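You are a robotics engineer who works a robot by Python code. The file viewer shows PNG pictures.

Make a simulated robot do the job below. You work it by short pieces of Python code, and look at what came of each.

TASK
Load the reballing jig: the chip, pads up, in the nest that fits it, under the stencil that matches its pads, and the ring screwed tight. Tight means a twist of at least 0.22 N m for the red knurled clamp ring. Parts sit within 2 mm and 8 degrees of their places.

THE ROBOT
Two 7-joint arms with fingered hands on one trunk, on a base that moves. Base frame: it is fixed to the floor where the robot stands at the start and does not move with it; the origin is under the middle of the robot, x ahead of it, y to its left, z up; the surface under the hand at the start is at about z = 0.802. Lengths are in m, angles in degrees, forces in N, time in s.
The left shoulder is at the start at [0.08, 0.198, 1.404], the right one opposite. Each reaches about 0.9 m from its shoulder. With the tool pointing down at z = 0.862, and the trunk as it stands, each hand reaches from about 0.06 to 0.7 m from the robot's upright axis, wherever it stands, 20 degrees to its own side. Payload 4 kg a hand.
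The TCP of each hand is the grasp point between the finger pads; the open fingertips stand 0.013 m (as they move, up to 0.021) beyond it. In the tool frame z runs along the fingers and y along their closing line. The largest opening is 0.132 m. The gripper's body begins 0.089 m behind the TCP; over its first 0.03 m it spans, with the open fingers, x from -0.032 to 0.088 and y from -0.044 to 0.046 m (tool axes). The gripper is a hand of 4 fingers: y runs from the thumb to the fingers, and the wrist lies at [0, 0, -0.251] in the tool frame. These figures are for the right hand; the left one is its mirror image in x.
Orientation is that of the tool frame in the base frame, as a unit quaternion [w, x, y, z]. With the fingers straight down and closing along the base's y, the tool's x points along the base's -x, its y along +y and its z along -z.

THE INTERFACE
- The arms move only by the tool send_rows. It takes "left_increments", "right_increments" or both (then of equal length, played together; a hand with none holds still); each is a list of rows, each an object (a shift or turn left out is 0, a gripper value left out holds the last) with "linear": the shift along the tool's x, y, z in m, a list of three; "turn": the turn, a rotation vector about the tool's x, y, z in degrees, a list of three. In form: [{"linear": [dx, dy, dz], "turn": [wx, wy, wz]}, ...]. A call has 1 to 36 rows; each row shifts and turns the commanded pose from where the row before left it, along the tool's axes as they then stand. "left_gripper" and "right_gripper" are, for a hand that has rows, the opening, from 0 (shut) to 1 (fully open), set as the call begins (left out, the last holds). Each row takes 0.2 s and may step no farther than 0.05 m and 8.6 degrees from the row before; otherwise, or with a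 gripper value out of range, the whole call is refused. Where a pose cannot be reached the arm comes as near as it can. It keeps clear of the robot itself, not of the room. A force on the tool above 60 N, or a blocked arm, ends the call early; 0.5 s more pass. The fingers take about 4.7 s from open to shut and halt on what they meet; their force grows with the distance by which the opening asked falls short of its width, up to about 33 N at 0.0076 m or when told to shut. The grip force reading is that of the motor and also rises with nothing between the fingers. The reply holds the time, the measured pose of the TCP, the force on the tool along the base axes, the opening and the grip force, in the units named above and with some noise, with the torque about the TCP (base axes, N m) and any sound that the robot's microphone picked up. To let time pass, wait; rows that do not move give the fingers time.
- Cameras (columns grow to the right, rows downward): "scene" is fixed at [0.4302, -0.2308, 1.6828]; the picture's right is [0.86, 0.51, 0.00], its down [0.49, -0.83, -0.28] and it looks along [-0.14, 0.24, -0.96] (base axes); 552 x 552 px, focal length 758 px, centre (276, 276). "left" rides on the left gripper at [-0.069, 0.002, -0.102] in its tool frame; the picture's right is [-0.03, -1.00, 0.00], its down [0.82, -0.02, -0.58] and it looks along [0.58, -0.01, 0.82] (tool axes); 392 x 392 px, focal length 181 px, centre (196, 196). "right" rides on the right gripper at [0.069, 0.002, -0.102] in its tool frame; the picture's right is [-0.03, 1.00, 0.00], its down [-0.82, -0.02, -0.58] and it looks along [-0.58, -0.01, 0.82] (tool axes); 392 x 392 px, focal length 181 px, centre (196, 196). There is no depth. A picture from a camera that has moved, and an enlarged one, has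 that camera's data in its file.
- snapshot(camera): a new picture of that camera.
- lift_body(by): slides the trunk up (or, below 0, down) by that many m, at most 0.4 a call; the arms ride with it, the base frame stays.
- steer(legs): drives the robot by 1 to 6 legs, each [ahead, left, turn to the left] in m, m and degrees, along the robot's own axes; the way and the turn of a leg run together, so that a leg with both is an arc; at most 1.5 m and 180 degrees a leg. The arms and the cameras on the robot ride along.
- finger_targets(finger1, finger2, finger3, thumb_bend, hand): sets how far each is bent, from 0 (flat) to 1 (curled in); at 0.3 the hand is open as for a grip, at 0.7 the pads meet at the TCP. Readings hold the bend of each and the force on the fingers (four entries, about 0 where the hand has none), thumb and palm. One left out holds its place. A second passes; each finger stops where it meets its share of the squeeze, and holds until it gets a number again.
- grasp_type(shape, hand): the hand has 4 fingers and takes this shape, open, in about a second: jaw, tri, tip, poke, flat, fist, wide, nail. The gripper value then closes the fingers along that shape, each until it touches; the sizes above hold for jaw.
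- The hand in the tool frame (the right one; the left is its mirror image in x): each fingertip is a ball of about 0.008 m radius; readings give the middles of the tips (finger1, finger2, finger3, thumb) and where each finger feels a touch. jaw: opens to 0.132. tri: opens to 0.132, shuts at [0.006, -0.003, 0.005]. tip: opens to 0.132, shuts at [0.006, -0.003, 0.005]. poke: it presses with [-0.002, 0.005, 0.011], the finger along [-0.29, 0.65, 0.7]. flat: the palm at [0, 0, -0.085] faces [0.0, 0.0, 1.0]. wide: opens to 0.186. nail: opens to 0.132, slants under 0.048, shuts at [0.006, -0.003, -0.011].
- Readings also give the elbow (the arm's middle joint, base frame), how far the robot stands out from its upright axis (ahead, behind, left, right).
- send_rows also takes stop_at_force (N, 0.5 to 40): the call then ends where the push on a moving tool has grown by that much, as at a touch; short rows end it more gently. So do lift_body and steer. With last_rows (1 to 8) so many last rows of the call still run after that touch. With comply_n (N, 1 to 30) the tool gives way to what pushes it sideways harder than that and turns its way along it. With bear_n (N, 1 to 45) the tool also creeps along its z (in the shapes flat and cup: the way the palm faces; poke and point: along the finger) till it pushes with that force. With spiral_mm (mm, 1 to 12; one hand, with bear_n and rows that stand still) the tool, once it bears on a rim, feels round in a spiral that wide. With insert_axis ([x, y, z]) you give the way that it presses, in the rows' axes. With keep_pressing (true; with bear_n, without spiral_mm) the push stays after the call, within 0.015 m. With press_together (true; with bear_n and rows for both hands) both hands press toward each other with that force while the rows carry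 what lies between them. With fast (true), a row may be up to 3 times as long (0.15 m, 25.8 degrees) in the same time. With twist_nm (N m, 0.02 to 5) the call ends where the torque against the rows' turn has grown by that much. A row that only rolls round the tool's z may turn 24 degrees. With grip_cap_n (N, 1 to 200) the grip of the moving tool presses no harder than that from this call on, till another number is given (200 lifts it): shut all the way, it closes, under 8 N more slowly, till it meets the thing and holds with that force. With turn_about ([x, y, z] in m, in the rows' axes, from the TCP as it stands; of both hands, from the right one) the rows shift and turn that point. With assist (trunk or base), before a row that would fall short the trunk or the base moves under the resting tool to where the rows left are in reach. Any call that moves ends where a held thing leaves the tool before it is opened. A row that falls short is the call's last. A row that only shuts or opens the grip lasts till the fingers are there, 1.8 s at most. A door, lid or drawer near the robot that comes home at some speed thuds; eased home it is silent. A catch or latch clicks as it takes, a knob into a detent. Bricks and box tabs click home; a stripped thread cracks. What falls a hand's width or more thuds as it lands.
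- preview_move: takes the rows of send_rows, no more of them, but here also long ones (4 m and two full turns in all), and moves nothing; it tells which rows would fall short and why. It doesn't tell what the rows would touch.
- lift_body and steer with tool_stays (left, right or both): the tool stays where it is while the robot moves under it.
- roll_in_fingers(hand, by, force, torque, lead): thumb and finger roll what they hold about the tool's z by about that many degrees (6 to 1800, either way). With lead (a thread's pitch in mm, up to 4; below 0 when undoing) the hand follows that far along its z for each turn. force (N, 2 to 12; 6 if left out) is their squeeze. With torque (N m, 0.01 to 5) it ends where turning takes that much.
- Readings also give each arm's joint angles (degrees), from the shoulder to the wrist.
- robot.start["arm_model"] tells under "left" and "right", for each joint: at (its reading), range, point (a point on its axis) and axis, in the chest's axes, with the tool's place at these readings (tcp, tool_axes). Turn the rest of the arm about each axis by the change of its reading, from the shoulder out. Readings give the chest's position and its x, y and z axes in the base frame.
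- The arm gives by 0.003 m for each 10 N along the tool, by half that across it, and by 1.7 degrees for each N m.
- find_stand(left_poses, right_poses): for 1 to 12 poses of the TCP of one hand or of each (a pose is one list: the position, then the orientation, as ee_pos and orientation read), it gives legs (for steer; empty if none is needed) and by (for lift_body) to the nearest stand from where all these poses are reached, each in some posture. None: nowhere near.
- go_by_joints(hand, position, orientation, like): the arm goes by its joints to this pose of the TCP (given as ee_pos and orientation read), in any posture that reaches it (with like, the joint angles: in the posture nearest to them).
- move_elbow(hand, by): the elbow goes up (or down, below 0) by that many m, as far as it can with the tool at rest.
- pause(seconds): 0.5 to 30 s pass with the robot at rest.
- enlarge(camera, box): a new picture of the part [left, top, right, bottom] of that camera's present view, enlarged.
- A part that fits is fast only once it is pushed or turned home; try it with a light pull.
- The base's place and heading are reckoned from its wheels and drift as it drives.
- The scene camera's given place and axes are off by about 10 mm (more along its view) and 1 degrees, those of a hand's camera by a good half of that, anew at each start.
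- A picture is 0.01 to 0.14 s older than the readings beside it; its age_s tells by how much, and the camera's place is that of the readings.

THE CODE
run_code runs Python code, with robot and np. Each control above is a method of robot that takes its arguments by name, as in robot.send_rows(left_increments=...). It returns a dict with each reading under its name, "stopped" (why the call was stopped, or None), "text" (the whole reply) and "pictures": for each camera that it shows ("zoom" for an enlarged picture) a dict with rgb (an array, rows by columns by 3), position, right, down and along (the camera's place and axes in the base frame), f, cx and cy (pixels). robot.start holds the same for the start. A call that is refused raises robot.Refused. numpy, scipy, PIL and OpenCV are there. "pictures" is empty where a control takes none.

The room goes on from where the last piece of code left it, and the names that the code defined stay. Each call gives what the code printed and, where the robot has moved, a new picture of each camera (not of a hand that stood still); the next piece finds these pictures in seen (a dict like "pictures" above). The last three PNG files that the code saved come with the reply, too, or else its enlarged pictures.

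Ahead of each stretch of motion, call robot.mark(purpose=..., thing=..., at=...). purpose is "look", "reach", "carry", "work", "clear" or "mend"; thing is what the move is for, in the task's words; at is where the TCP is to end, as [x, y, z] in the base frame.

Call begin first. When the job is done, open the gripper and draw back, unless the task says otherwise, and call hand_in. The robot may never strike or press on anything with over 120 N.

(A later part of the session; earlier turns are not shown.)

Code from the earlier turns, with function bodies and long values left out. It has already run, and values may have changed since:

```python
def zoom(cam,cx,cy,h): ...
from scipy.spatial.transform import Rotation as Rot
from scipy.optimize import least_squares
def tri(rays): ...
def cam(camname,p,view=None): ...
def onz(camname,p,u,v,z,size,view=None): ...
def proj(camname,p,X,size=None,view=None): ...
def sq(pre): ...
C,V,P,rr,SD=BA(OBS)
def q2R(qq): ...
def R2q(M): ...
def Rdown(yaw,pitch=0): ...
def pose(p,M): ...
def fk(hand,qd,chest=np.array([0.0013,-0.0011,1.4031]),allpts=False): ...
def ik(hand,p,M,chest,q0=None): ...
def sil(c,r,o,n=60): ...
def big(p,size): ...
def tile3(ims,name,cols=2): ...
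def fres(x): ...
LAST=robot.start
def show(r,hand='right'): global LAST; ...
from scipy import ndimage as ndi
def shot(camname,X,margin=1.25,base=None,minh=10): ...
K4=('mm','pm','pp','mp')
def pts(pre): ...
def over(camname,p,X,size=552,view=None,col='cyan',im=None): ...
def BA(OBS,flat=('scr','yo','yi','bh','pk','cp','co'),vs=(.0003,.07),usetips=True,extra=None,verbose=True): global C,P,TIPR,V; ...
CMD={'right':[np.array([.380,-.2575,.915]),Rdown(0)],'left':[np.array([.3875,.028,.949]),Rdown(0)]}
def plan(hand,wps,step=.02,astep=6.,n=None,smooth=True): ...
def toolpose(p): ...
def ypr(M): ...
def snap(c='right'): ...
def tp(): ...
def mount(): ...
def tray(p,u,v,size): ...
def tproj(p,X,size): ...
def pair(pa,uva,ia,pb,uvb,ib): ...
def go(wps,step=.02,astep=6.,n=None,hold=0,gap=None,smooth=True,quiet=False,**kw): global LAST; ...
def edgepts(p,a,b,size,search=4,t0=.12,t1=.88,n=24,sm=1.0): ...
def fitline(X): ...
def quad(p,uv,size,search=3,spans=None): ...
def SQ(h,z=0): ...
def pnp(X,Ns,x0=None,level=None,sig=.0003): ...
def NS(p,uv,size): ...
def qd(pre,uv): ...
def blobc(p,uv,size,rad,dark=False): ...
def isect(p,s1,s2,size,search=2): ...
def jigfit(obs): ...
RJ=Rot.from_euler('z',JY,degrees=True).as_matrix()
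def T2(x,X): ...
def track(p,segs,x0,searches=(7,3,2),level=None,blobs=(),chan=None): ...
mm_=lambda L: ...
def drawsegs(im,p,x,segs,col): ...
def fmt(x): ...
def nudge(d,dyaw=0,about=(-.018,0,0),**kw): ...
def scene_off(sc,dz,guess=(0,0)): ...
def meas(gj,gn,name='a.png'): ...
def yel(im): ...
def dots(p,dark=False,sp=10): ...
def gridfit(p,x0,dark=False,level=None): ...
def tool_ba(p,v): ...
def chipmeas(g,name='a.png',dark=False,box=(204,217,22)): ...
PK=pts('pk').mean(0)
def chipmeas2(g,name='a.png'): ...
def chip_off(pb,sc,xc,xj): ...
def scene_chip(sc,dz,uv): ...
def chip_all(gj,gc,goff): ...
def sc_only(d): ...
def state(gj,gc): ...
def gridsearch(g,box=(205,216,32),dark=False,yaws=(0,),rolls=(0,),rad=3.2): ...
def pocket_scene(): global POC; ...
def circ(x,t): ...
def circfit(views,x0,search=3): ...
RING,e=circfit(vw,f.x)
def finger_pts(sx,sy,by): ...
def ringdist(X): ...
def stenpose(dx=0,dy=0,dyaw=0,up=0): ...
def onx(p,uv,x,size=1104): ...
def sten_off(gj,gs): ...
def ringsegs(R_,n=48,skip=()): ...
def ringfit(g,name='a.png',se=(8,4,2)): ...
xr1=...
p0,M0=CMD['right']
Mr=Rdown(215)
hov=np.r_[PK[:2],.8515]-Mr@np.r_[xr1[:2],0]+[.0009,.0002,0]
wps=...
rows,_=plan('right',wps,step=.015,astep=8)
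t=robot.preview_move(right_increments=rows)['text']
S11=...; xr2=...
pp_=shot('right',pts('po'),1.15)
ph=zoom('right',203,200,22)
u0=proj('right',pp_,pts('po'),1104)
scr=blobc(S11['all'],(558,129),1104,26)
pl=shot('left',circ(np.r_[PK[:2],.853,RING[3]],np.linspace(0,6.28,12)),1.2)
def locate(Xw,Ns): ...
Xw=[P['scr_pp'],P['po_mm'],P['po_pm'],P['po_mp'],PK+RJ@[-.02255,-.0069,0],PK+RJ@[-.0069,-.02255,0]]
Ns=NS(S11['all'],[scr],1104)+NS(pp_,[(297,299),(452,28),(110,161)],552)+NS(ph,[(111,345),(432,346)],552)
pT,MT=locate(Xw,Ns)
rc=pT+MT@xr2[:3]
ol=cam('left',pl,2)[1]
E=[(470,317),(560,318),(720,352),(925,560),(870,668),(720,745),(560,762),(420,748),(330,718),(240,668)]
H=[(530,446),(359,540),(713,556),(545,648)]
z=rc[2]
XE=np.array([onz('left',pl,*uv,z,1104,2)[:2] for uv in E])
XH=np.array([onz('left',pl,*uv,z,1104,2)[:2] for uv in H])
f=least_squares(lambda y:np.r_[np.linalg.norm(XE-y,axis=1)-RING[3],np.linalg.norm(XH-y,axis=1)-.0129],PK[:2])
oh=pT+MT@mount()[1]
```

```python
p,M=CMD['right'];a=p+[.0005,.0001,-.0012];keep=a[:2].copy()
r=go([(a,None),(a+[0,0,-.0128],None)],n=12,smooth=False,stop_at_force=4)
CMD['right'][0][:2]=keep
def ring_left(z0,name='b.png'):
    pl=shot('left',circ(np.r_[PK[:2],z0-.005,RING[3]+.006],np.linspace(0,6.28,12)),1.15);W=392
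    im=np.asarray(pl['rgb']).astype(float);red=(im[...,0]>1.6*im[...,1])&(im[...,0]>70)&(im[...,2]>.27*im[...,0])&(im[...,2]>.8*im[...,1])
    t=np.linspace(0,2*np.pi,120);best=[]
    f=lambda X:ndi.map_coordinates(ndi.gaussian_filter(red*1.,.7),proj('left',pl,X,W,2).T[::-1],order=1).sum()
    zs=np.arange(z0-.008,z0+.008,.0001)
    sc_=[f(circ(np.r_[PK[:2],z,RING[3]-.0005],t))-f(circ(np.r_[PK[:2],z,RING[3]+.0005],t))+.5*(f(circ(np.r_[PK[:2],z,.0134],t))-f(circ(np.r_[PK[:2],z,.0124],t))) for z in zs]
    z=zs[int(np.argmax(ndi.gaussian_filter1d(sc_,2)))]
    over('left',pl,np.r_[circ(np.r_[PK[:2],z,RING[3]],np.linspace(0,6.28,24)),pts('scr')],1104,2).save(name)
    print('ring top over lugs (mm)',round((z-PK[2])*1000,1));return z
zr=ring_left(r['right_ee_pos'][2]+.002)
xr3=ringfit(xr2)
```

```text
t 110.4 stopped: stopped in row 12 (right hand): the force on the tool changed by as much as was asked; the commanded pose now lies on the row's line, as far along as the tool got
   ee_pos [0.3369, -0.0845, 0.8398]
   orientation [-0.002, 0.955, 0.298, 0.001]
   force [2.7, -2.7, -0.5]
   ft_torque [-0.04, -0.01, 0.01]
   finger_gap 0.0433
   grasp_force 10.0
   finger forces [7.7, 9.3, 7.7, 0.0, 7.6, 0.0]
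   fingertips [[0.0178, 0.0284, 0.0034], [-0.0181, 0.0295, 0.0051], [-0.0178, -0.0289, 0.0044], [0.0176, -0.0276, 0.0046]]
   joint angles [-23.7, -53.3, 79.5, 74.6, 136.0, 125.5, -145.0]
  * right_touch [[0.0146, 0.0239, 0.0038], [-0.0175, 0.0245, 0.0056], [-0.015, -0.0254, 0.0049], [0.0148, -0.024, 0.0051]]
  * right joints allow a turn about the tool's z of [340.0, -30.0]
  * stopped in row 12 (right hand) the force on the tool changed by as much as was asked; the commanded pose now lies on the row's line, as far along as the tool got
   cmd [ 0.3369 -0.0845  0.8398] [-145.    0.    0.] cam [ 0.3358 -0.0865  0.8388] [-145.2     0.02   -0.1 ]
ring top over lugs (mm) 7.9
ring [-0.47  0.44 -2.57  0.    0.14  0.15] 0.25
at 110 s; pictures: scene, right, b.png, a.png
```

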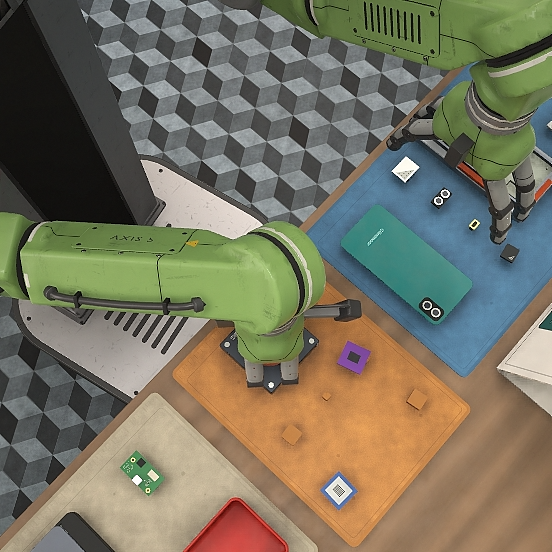

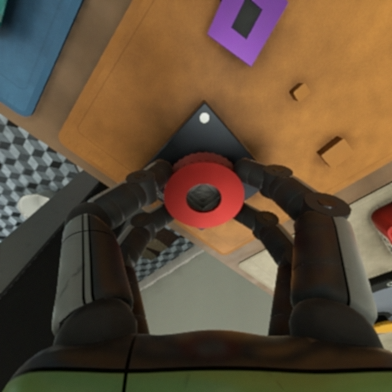

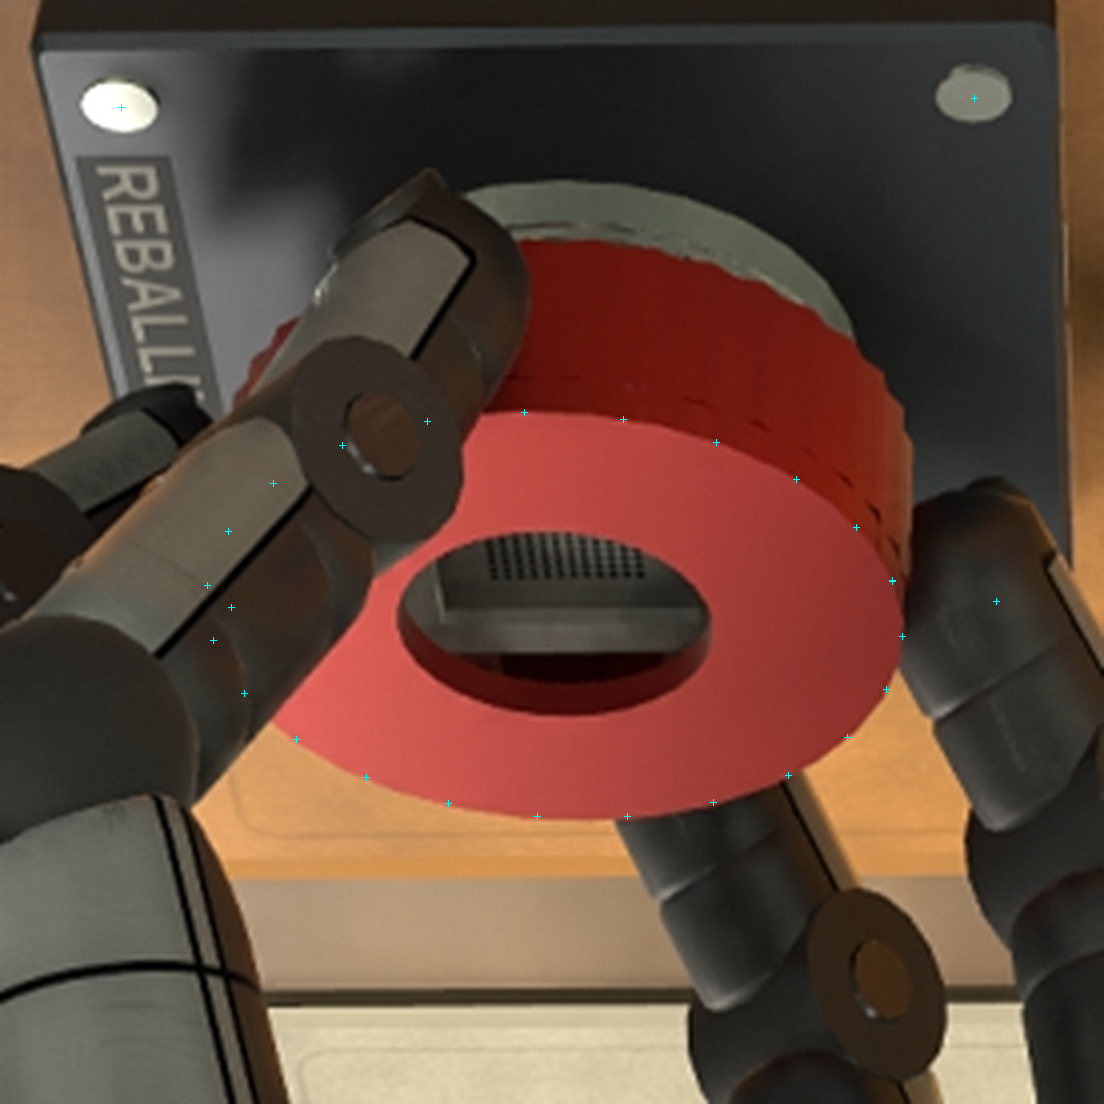

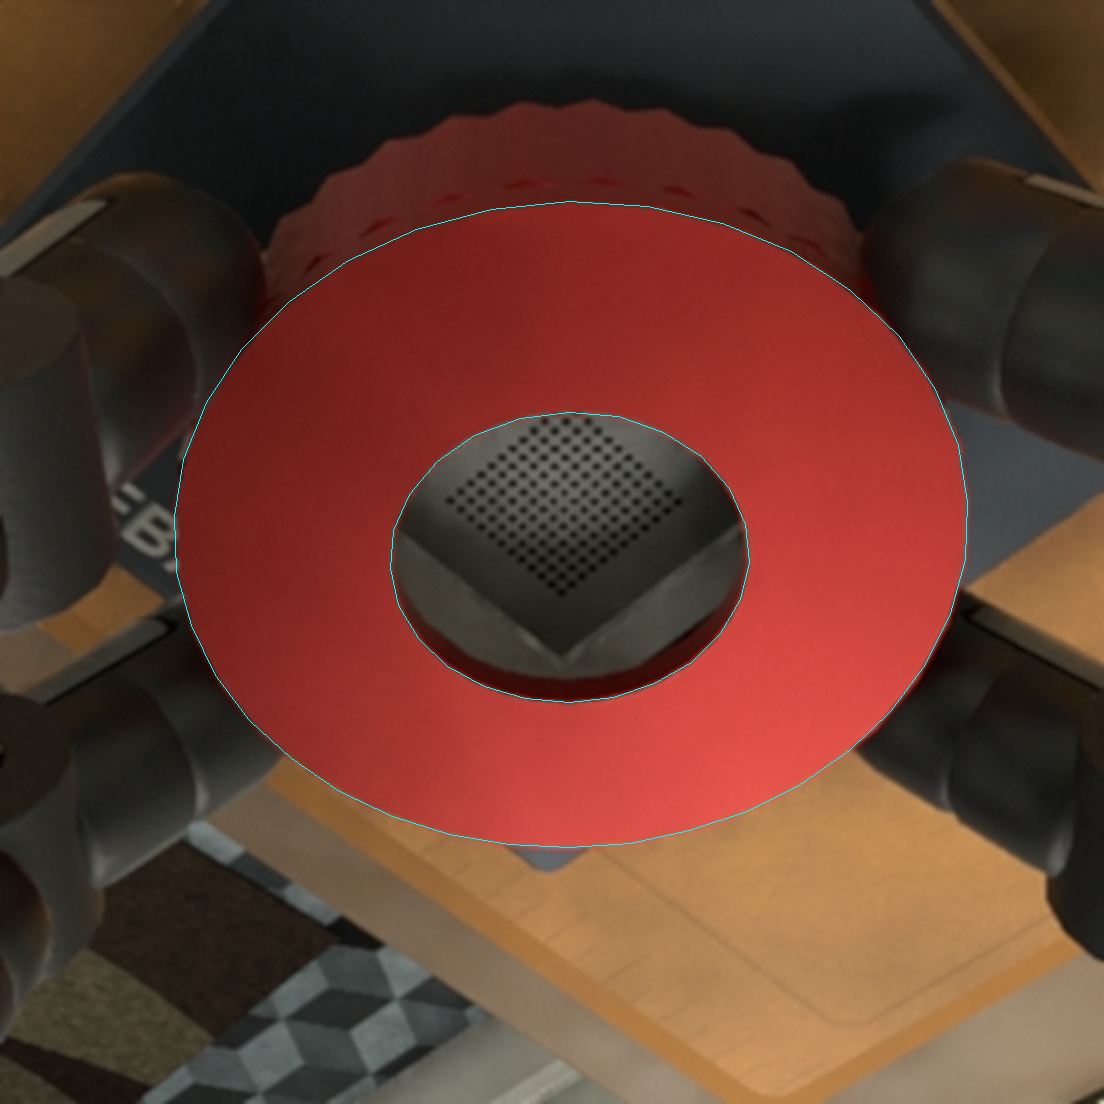

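```python
CMD['right'][0][2]=.8405
robot.mark(purpose='work',thing='red knurled clamp ring',at=[float(PK[0]),float(PK[1]),.835])
YAW=215.
def turn(deg,per,first=None,**kw):
    global LAST,YAW
    n=int(round(abs(deg)/per));rows=[dict(turn=[0,0,deg/n]) for i in range(n)]
    if first is not None: rows=[dict(linear=(CMD['right'][1].T@np.array(first)).tolist())]+rows;CMD['right'][0]=CMD['right'][0]+first
    r=robot.send_rows(right_increments=rows,**kw);show(r)
    y=ypr(q2R(r['right_orientation']))[0]
    j0=turn.j7;turn.j7=r['right_joint angles'][6]
    est=YAW-(turn.j7-j0);y=y+360*np.round((est-y)/360)
    YAW=y if r['stopped'] else YAW-deg
    CMD['right'][1]=Rdown(YAW)
    if 'bear_n' in kw: CMD['right'][0][2]=(r['right_ee_pos'][2]+tp()[0][2])/2
    print('yaw',YAW,y);return r
turn.j7=LAST['right_joint angles'][6]
r=turn(300,15,first=np.array([.0005,-.0005,0]),bear_n=3,twist_nm=.2)
zr1=ring_left(zr-.001)
xr4=ringfit(xr3)
```

```text
t 115.0 stopped: None
   ee_pos [0.3371, -0.0847, 0.8386]
   orientation [-0.001, 0.678, 0.735, -0.001]
   force [-2.1, -1.5, 2.5]
   ft_torque [-0.01, 0.09, 0.03]
   finger_gap 0.0436
   grasp_force 9.5
   finger forces [6.5, 8.5, 9.7, 0.1, 8.6, 0.0]
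   fingertips [[0.0178, 0.0284, 0.0034], [-0.0182, 0.029, 0.0053], [-0.0178, -0.0289, 0.0044], [0.0175, -0.0289, 0.0051]]
   joint angles [-23.7, -19.8, 24.1, 112.8, 108.6, 160.9, 127.6]
  * right_touch [[0.0151, 0.0226, 0.0037], [-0.0174, 0.0244, 0.0052], [-0.0143, -0.0251, 0.0053], [0.0153, -0.0238, 0.0053]]
  * right joints allow a turn about the tool's z of [40.0, -330.0]
yaw -85.0 -85.38
ring top over lugs (mm) 6.7
ring [-0.53 -0.03 -2.91  0.    0.27  0.01] 0.26
at 115 s; pictures: scene, right, b.png, a.png
```

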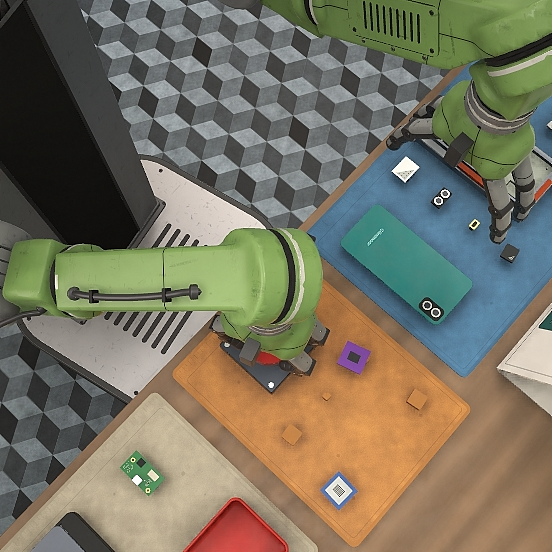

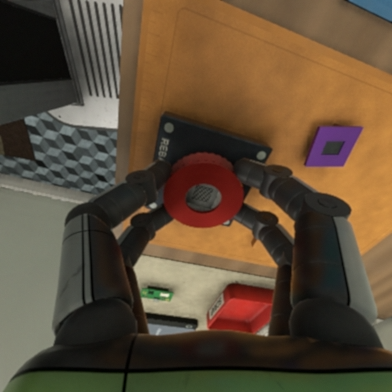

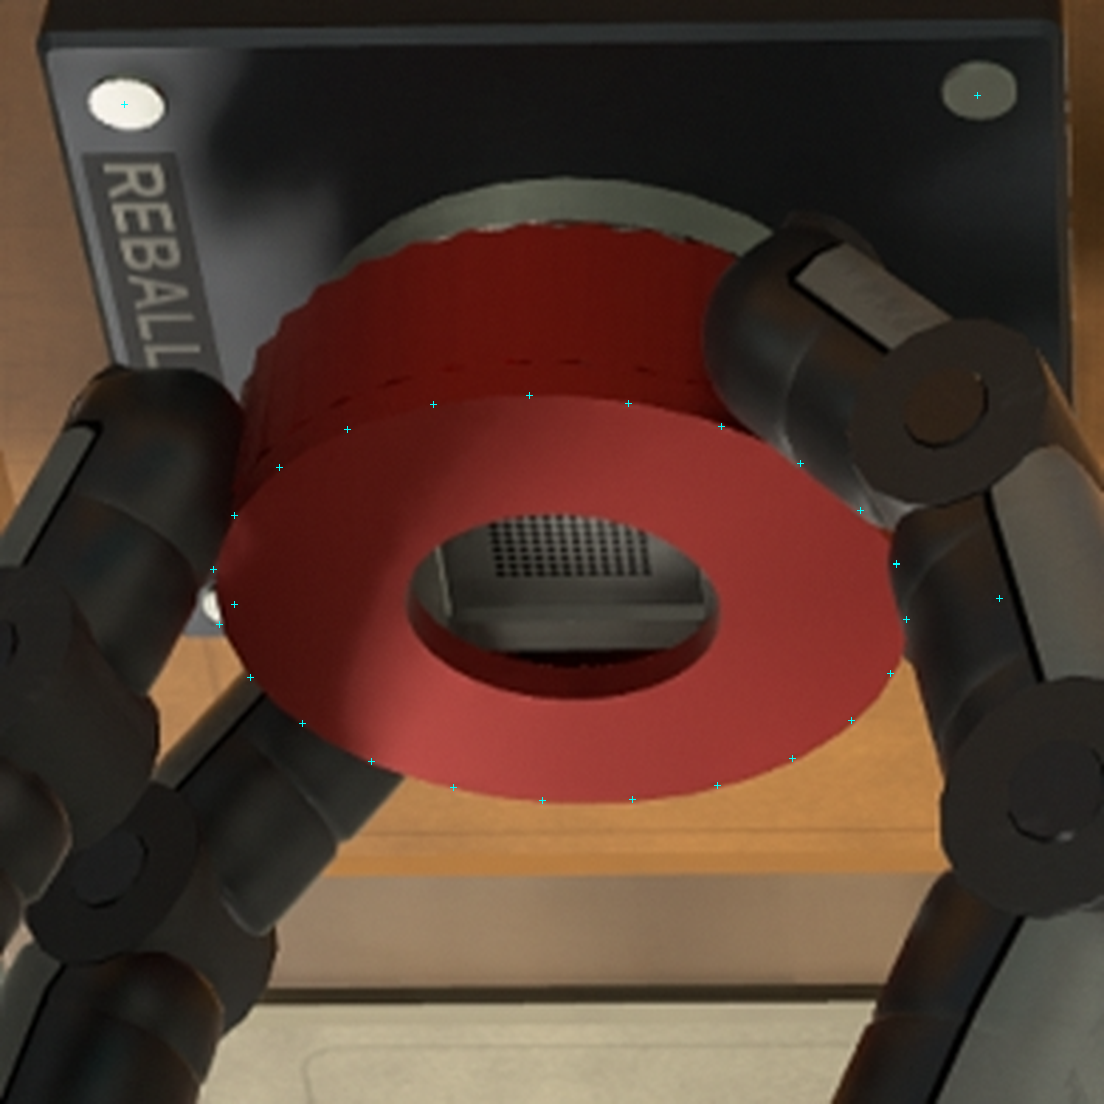

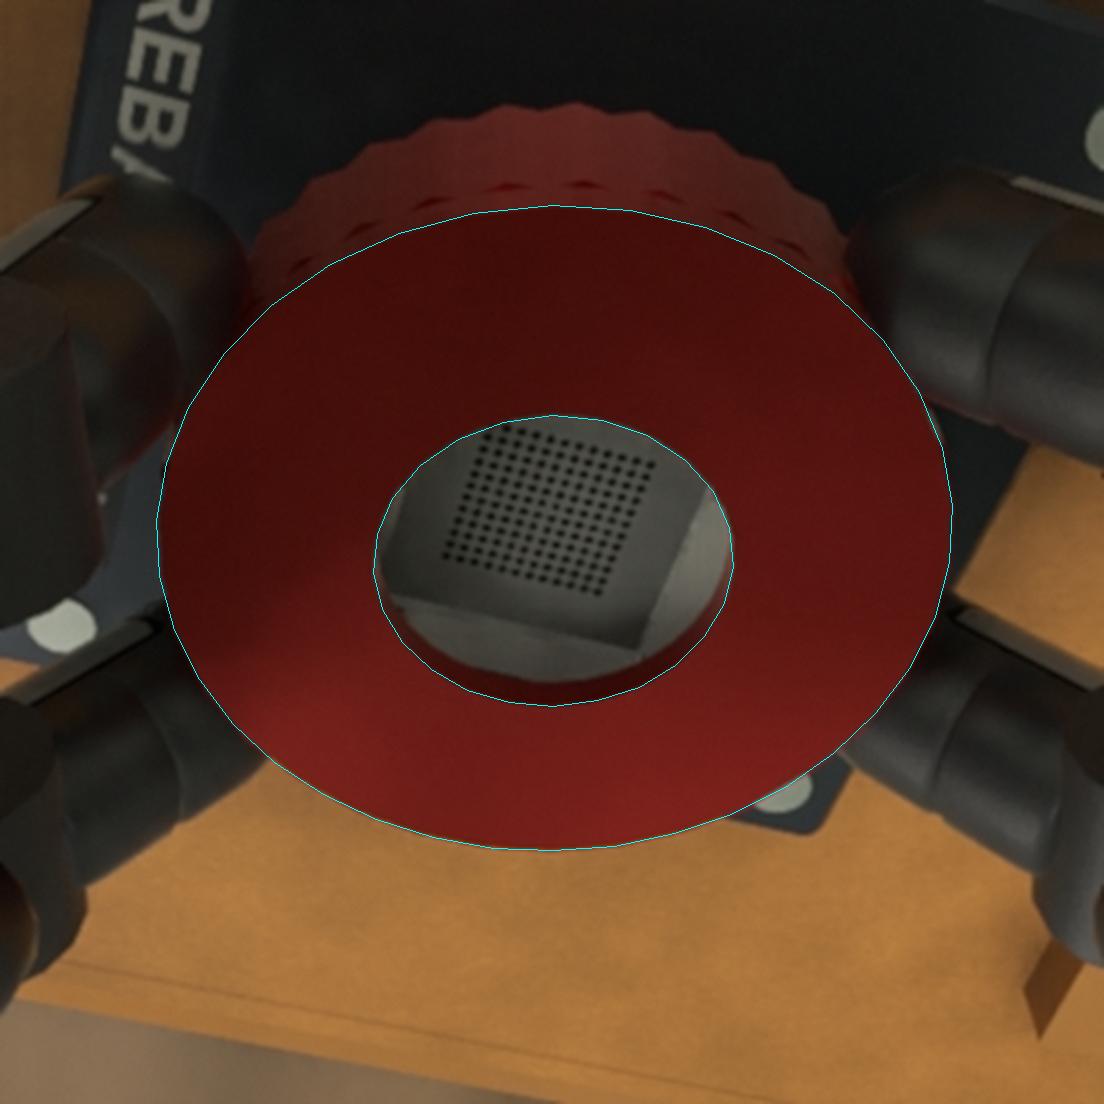

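```python
def jig_scene():
    sc=zoom('scene',268,343,52);out={}
    for k in K4:
        u=proj('scene',sc,P['scr_'+k],552)[0];im=np.asarray(sc['rgb']).astype(float)[int(u[1]),int(u[0])]
        if im.min()>120 and im[2]>.8*im[1]: out[k]=np.round((onz('scene',sc,*blobc(sc,u,552,14),P['scr_'+k][2],552)-P['scr_'+k])[:2]*1000,2)
    print('jig screws moved (mm)',out)
r=turn(30,15,bear_n=3,twist_nm=.2);jig_scene()
def regrip():
    r=go(None,hold=3,gap=.060,quiet=True);print('open',r['stopped'],r['right_finger forces'],r['right_finger_gap'])
    assert max(r['right_finger forces'])<.6 and r['right_finger_gap']>.055
    r=turn(-(235-YAW),23.4);assert not r['stopped']
    x=ringfit(np.array([0,0,-.0026,0,0,0.]));assert abs(x[:2]).max()<.003
    p,M=CMD['right'];d=np.r_[x[:2]-[-.0004,.0001],0]
    r=go([(p+M@d,None)] if np.linalg.norm(d)>.0006 else None,n=1,hold=5,gap=.036,grip_cap_n=10)
    return r
if not r['stopped']:
    regrip()
    r=turn(350,14,bear_n=3,twist_nm=.2);jig_scene()
    zr2=ring_left(zr1-.001);xr5=ringfit(xr4)
```

```text
t 115.8 stopped: None
   ee_pos [0.3376, -0.0849, 0.8387]
   orientation [-0.002, 0.844, 0.536, -0.001]
   force [-2.9, -0.3, -0.3]
   ft_torque [-0.02, 0.02, 0.04]
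   finger_gap 0.0436
   grasp_force 9.7
   finger forces [6.4, 8.3, 9.9, 0.0, 8.5, 0.1]
   fingertips [[0.0178, 0.0284, 0.0034], [-0.0182, 0.029, 0.0053], [-0.0178, -0.0289, 0.0044], [0.0175, -0.0289, 0.0051]]
   joint angles [-23.4, -16.2, 17.8, 116.6, 104.9, 165.2, 153.5]
  * right_touch [[0.0151, 0.0222, 0.0036], [-0.0164, 0.0241, 0.0049], [-0.0148, -0.0253, 0.0046], [0.0145, -0.0241, 0.0054]]
  * right joints allow a turn about the tool's z of [10.0, -360.0]
yaw -115.0 -115.16
jig screws moved (mm) {'pm': array([-0.07, -0.07])}
open None [0.1, 0.0, 0.0, 0.0, 0.1, 0.0] 0.0604
t 120.9 stopped: None
   ee_pos [0.3378, -0.0855, 0.8388]
   orientation [0.0, 0.887, 0.461, -0.001]
   force [0.5, 0.4, 0.4]
   ft_torque [0.01, 0.0, 0.02]
   finger_gap 0.0603
   grasp_force 0.1
   finger forces [0.0, 0.0, 0.0, 0.1, 0.0, 0.1]
   fingertips [[0.0181, 0.0376, 0.0054], [-0.0176, 0.0388, 0.005], [-0.0182, -0.0376, 0.0054], [0.0188, -0.0374, 0.0049]]
   joint angles [-23.7, -52.1, 77.5, 75.7, 135.4, 126.2, -165.8]
  * right joints allow a turn about the tool's z of [360.0, -10.0]
yaw 235.0 234.92000000000002
ring [-0.51  0.12 -3.23 -0.    0.17 -0.11] 0.24
t 122.6 stopped: None
   ee_pos [0.3376, -0.0857, 0.8384]
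   orientation [0.0, 0.889, 0.458, -0.001]
   force [-0.6, 0.2, 0.3]
   ft_torque [0.02, 0.08, -0.02]
   finger_gap 0.0426
   grasp_force 10.4
   finger forces [8.5, 7.5, 8.9, 0.0, 6.9, 0.0]
   fingertips [[0.0178, 0.0282, 0.0048], [-0.0178, 0.0283, 0.0047], [-0.0172, -0.0292, 0.0046], [0.0193, -0.028, 0.0056]]
   joint angles [-23.6, -52.0, 77.5, 75.6, 135.4, 126.2, -165.6]
  * left_mean force [-0.07, -0.12, -0.02]
  * right_mean force [-0.07, -0.31, 0.19]
  * right_touch [[0.0168, 0.0233, 0.0052], [-0.0148, 0.0248, 0.0056], [-0.016, -0.0242, 0.0048], [0.0152, -0.0243, 0.005]]
  * right joints allow a turn about the tool's z of [360.0, -10.0]
   cmd [ 0.3374 -0.0863  0.8382] [-125.    0.    0.] cam [ 0.3363 -0.0867  0.8381] [-125.13   -0.02    0.01]
t 128.1 stopped: None
   ee_pos [0.3363, -0.0853, 0.8358]
   orientation [-0.001, 0.845, 0.535, 0.001]
   force [-2.2, -0.5, 4.0]
   ft_torque [-0.02, 0.06, 0.04]
   finger_gap 0.0427
   grasp_force 9.8
   finger forces [9.5, 8.2, 10.8, 0.0, 8.1, 0.1]
   fingertips [[0.0178, 0.0282, 0.0048], [-0.0178, 0.0283, 0.0047], [-0.0172, -0.0292, 0.0046], [0.0193, -0.028, 0.0056]]
   joint angles [-23.5, -13.7, 12.5, 119.7, 105.0, 164.9, 153.8]
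  * right_touch [[0.0165, 0.0233, 0.0055], [-0.0146, 0.0238, 0.0051], [-0.0156, -0.0243, 0.005], [0.0168, -0.0246, 0.0048]]
  * right joints allow a turn about the tool's z of [10.0, -360.0]
yaw -115.0 -115.32
jig screws moved (mm) {'pm': array([-0.28, -0.64]), 'pp': array([0.9 , 0.68])}
ring top over lugs (mm) 4.8
ring [ 0.11 -0.25 -3.63 -0.    0.09 -0.27] 0.25
at 128 s; pictures: scene, right, b.png, a.png
```

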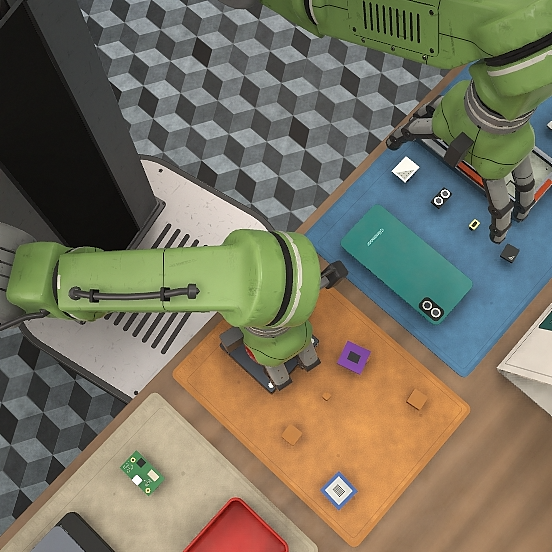

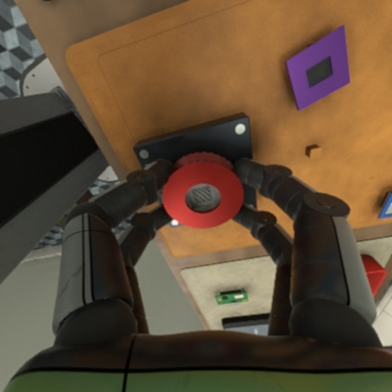

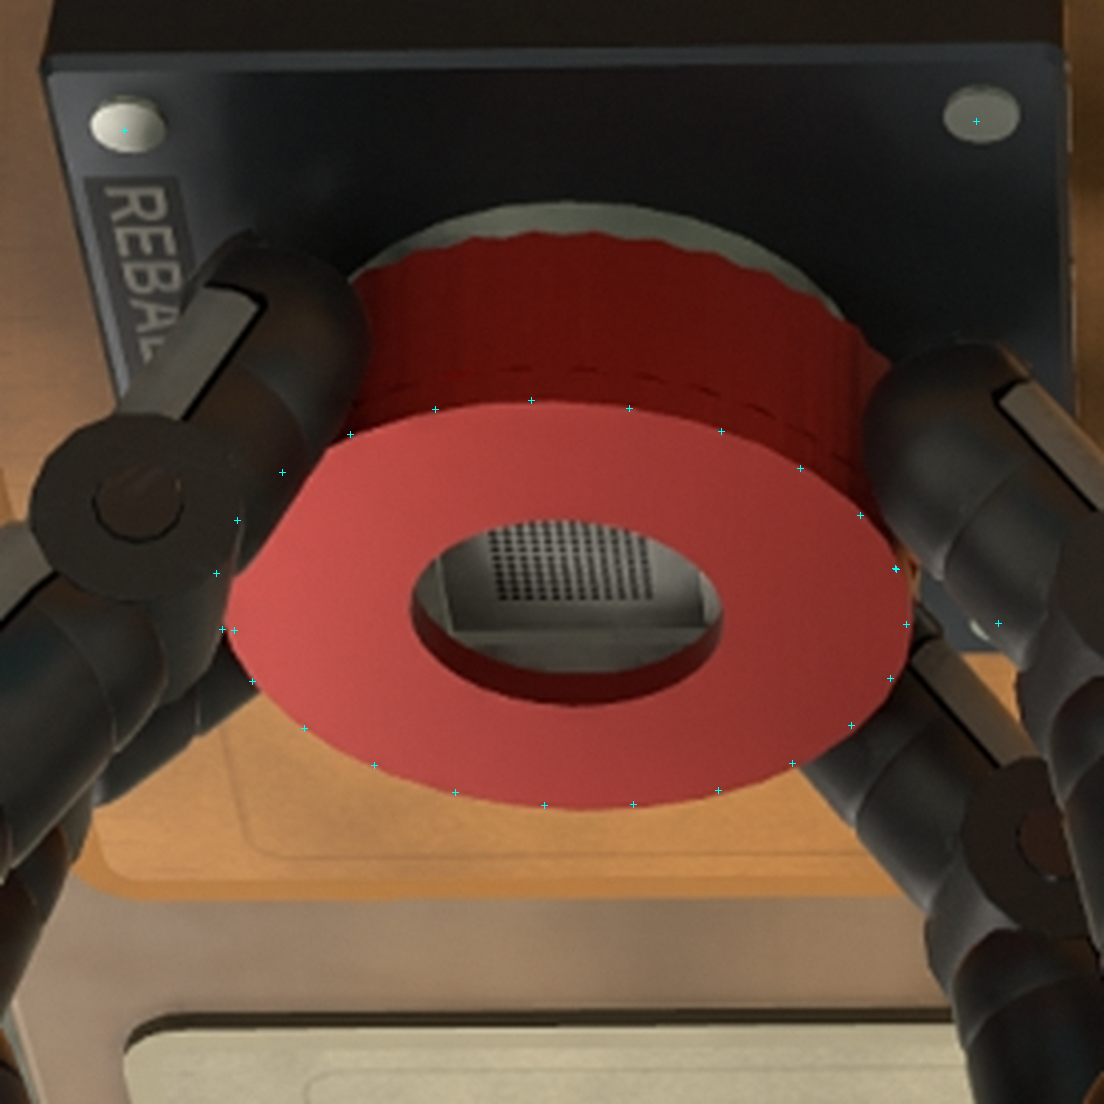

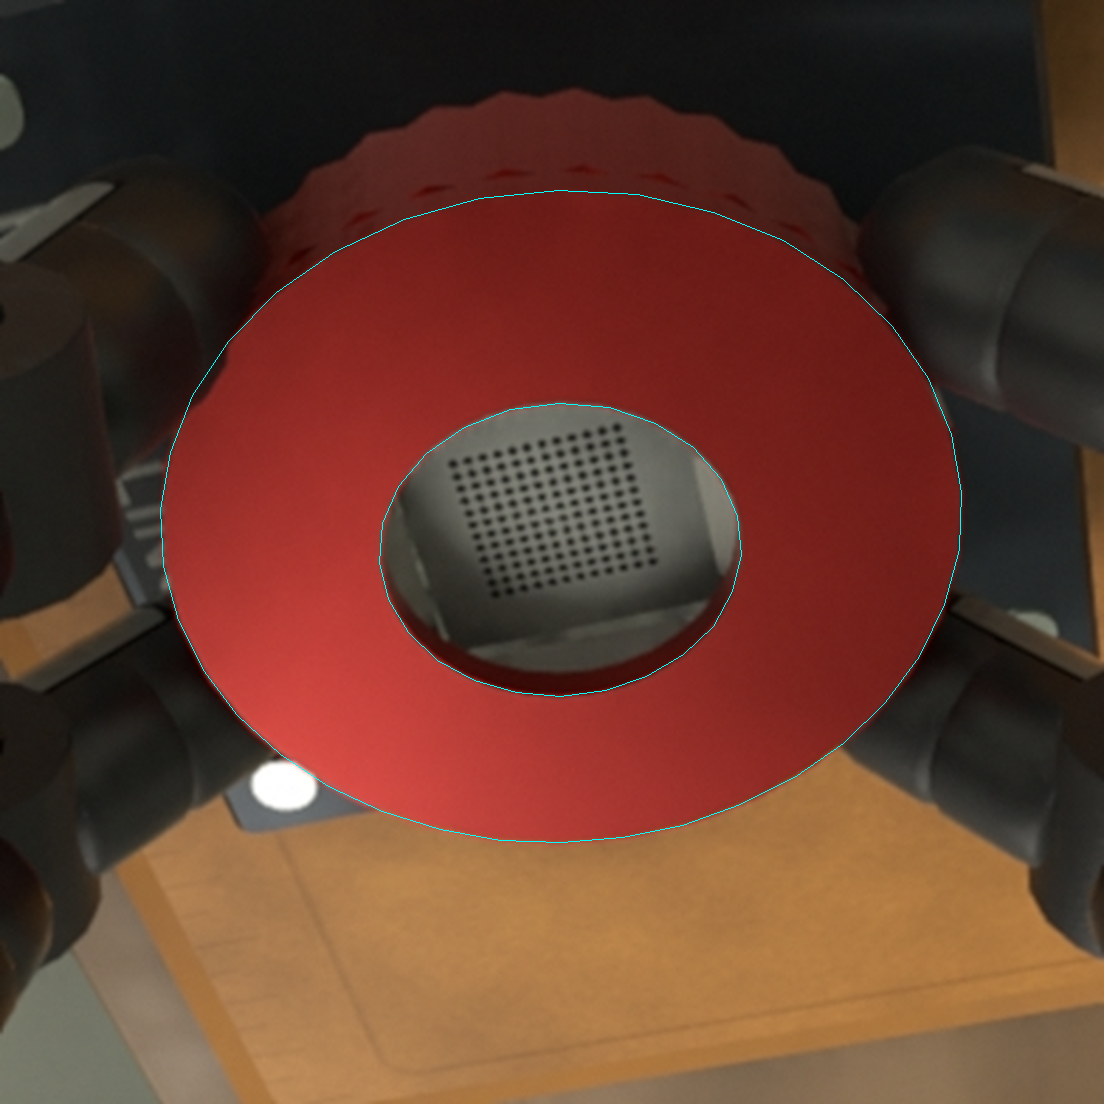

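```python
robot.mark(purpose='work',thing='red knurled clamp ring',at=[float(PK[0]),float(PK[1]),0.8355])
r=regrip()
print(YAW)
jig_scene()
zr3=ring_left(zr2)
xr6=ringfit(np.array([0,0,-.003,0,0,0.]));print(xr6)
```

```text
open None [0.0, 0.0, 0.1, 0.0, 0.1, 0.0] 0.0599
t 133.2 stopped: None
   ee_pos [0.3359, -0.0865, 0.8358]
   orientation [0.001, 0.888, 0.461, -0.001]
   force [-0.2, 0.5, -0.9]
   ft_torque [-0.01, -0.02, -0.01]
   finger_gap 0.0597
   grasp_force 0.1
   finger forces [0.0, 0.1, 0.1, 0.0, 0.0, 0.1]
   fingertips [[0.0176, 0.0373, 0.0047], [-0.0182, 0.0377, 0.0049], [-0.0184, -0.0377, 0.0049], [0.0193, -0.038, 0.0048]]
   joint angles [-23.6, -49.9, 74.1, 77.8, 134.4, 127.8, -166.7]
  * right joints allow a turn about the tool's z of [360.0, -10.0]
yaw 235.0 234.87
ring [-0.01 -0.22 -4.01 -0.    0.29 -0.12] 0.24
t 135.3 stopped: None
   ee_pos [0.3358, -0.0862, 0.8353]
   orientation [0.0, 0.888, 0.461, -0.001]
   force [0.0, -0.2, -0.3]
   ft_torque [0.02, 0.06, 0.01]
   finger_gap 0.0414
   grasp_force 10.3
   finger forces [8.1, 8.2, 8.6, 0.0, 7.7, 0.0]
   fingertips [[0.0175, 0.0285, 0.0043], [-0.0183, 0.0279, 0.0046], [-0.0183, -0.0272, 0.0049], [0.0185, -0.0275, 0.0057]]
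   joint angles [-23.6, -49.9, 73.9, 78.0, 134.6, 127.6, -166.6]
  * left_mean force [0.13, -0.25, -0.14]
  * right_mean force [-0.28, -0.14, -0.01]
  * right_touch [[0.0154, 0.023, 0.0053], [-0.0157, 0.0234, 0.0051], [-0.0164, -0.0244, 0.0057], [0.0155, -0.023, 0.0046]]
  * right joints allow a turn about the tool's z of [360.0, -10.0]
   cmd [ 0.3374 -0.0863  0.8354] [-125.    0.    0.] cam [ 0.3372 -0.0866  0.8339] [-125.1    -0.03   -0.02]
235.0
jig screws moved (mm) {'pp': array([0.15, 0.04])}
ring top over lugs (mm) 5.0
ring [-0.08  0.07 -4.74 -0.    0.21 -0.04] 0.24
[-0.0001  0.0001 -0.0047 -0.0001  0.2134 -0.0444]
at 135 s; pictures: scene, right, b.png, a.png
```

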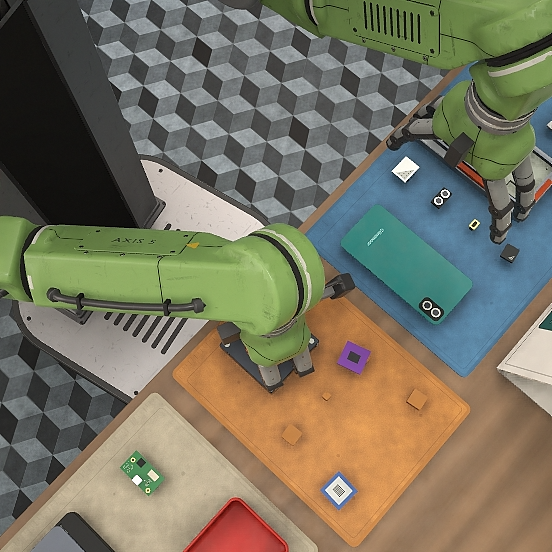

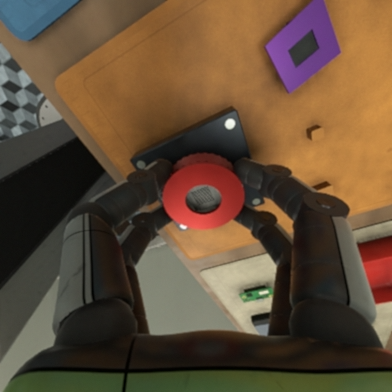

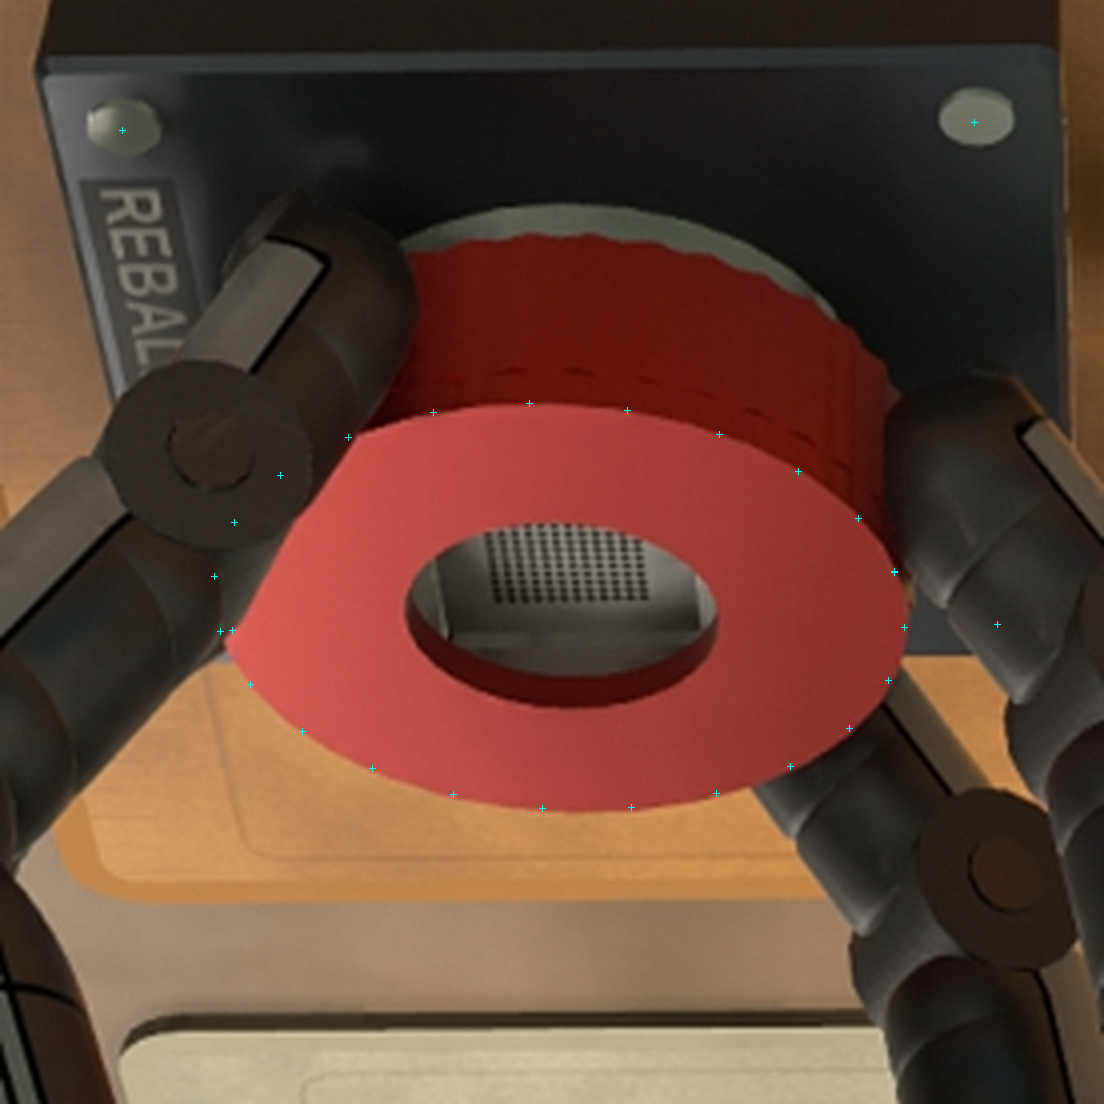

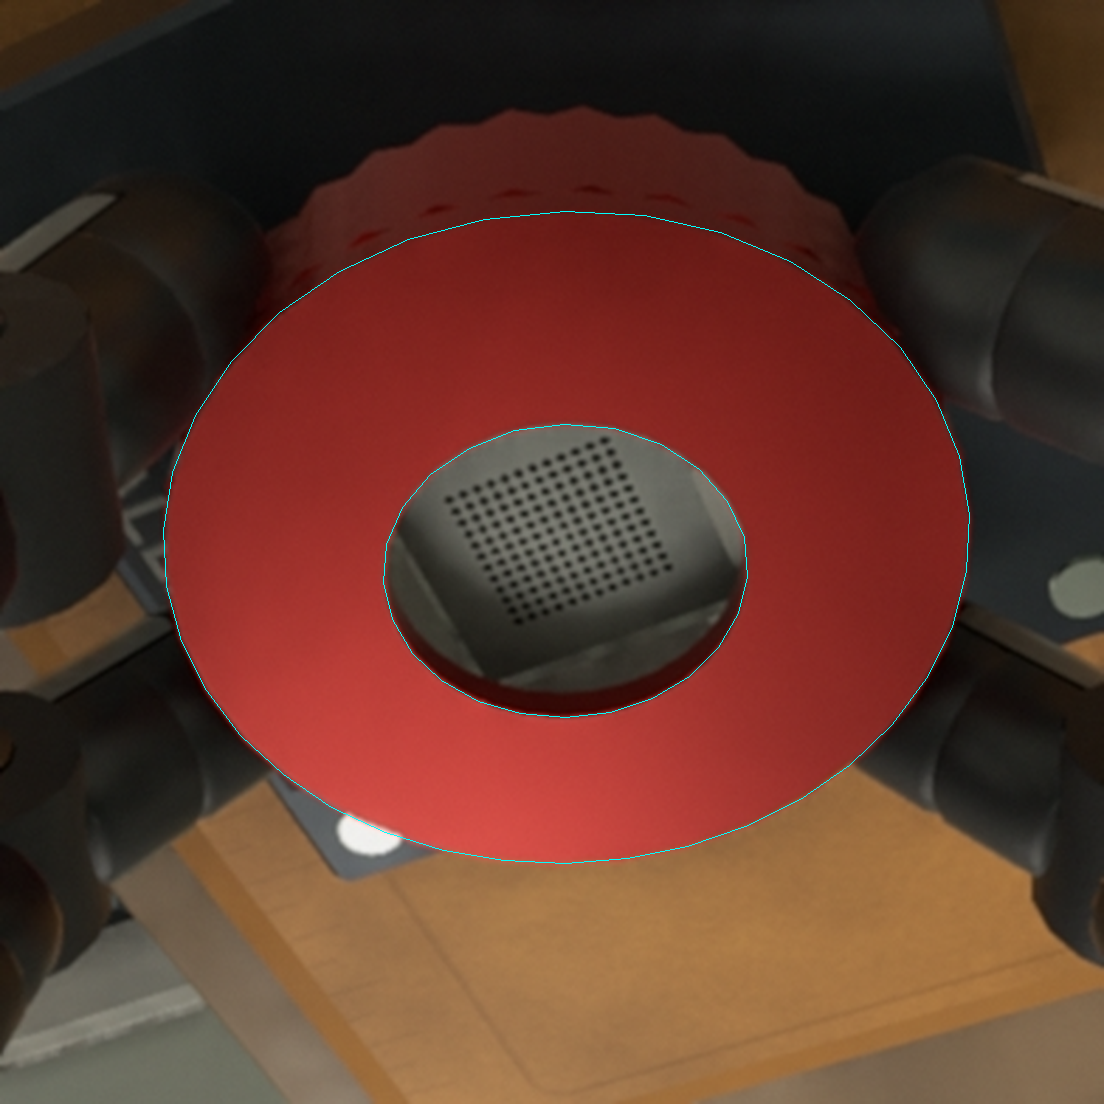

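```python
def turnl(angs,**kw):
    global LAST,YAW
    rows=[dict(turn=[0,0,float(a)]) for a in angs];deg=float(sum(angs))
    r=robot.send_rows(right_increments=rows,**kw);show(r)
    y=ypr(q2R(r['right_orientation']))[0]
    j0=turn.j7;turn.j7=r['right_joint angles'][6]
    est=YAW-(turn.j7-j0);y=y+360*np.round((est-y)/360)
    YAW=y if r['stopped'] else YAW-deg
    CMD['right'][1]=Rdown(YAW)
    if 'bear_n' in kw: CMD['right'][0][2]=(r['right_ee_pos'][2]+tp()[0][2])/2
    print('yaw',YAW,y);return r
r=turnl([8,12,14,14,14,14,14,12,10,8,7,6]+[5]*24,bear_n=3,twist_nm=.17)
jig_scene()
zr3=ring_left(zr3)
xr6=ringfit(xr6);print(xr6)
```

```text
t 143.0 stopped: None
   ee_pos [0.3356, -0.0858, 0.8335]
   orientation [-0.001, 0.16, 0.987, 0.0]
   force [-3.5, -1.0, 2.6]
   ft_torque [0.01, -0.01, 0.04]
   finger_gap 0.0419
   grasp_force 9.8
   finger forces [8.4, 8.1, 8.9, 0.0, 8.5, 0.0]
   fingertips [[0.0175, 0.0285, 0.0043], [-0.0183, 0.0279, 0.0046], [-0.0183, -0.0272, 0.0049], [0.0185, -0.0275, 0.0057]]
   joint angles [-23.6, -23.4, 29.6, 108.9, 114.6, 154.3, 66.5]
  * right_touch [[0.0163, 0.0232, 0.005], [-0.0156, 0.0232, 0.0046], [-0.0163, -0.0235, 0.005], [0.0164, -0.0231, 0.005]]
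  * right joints allow a turn about the tool's z of [110.0, -260.0]
yaw -18.0 -18.42
jig screws moved (mm) {'pm': array([-0.04, -0.01]), 'pp': array([-0.02,  0.  ])}
ring top over lugs (mm) 4.0
ring [ 0.11 -0.   -5.03 -0.    0.11 -0.11] 0.2
[ 0.0001 -0.     -0.005  -0.0001  0.109  -0.1119]
at 143 s; pictures: scene, right, b.png, a.png
```

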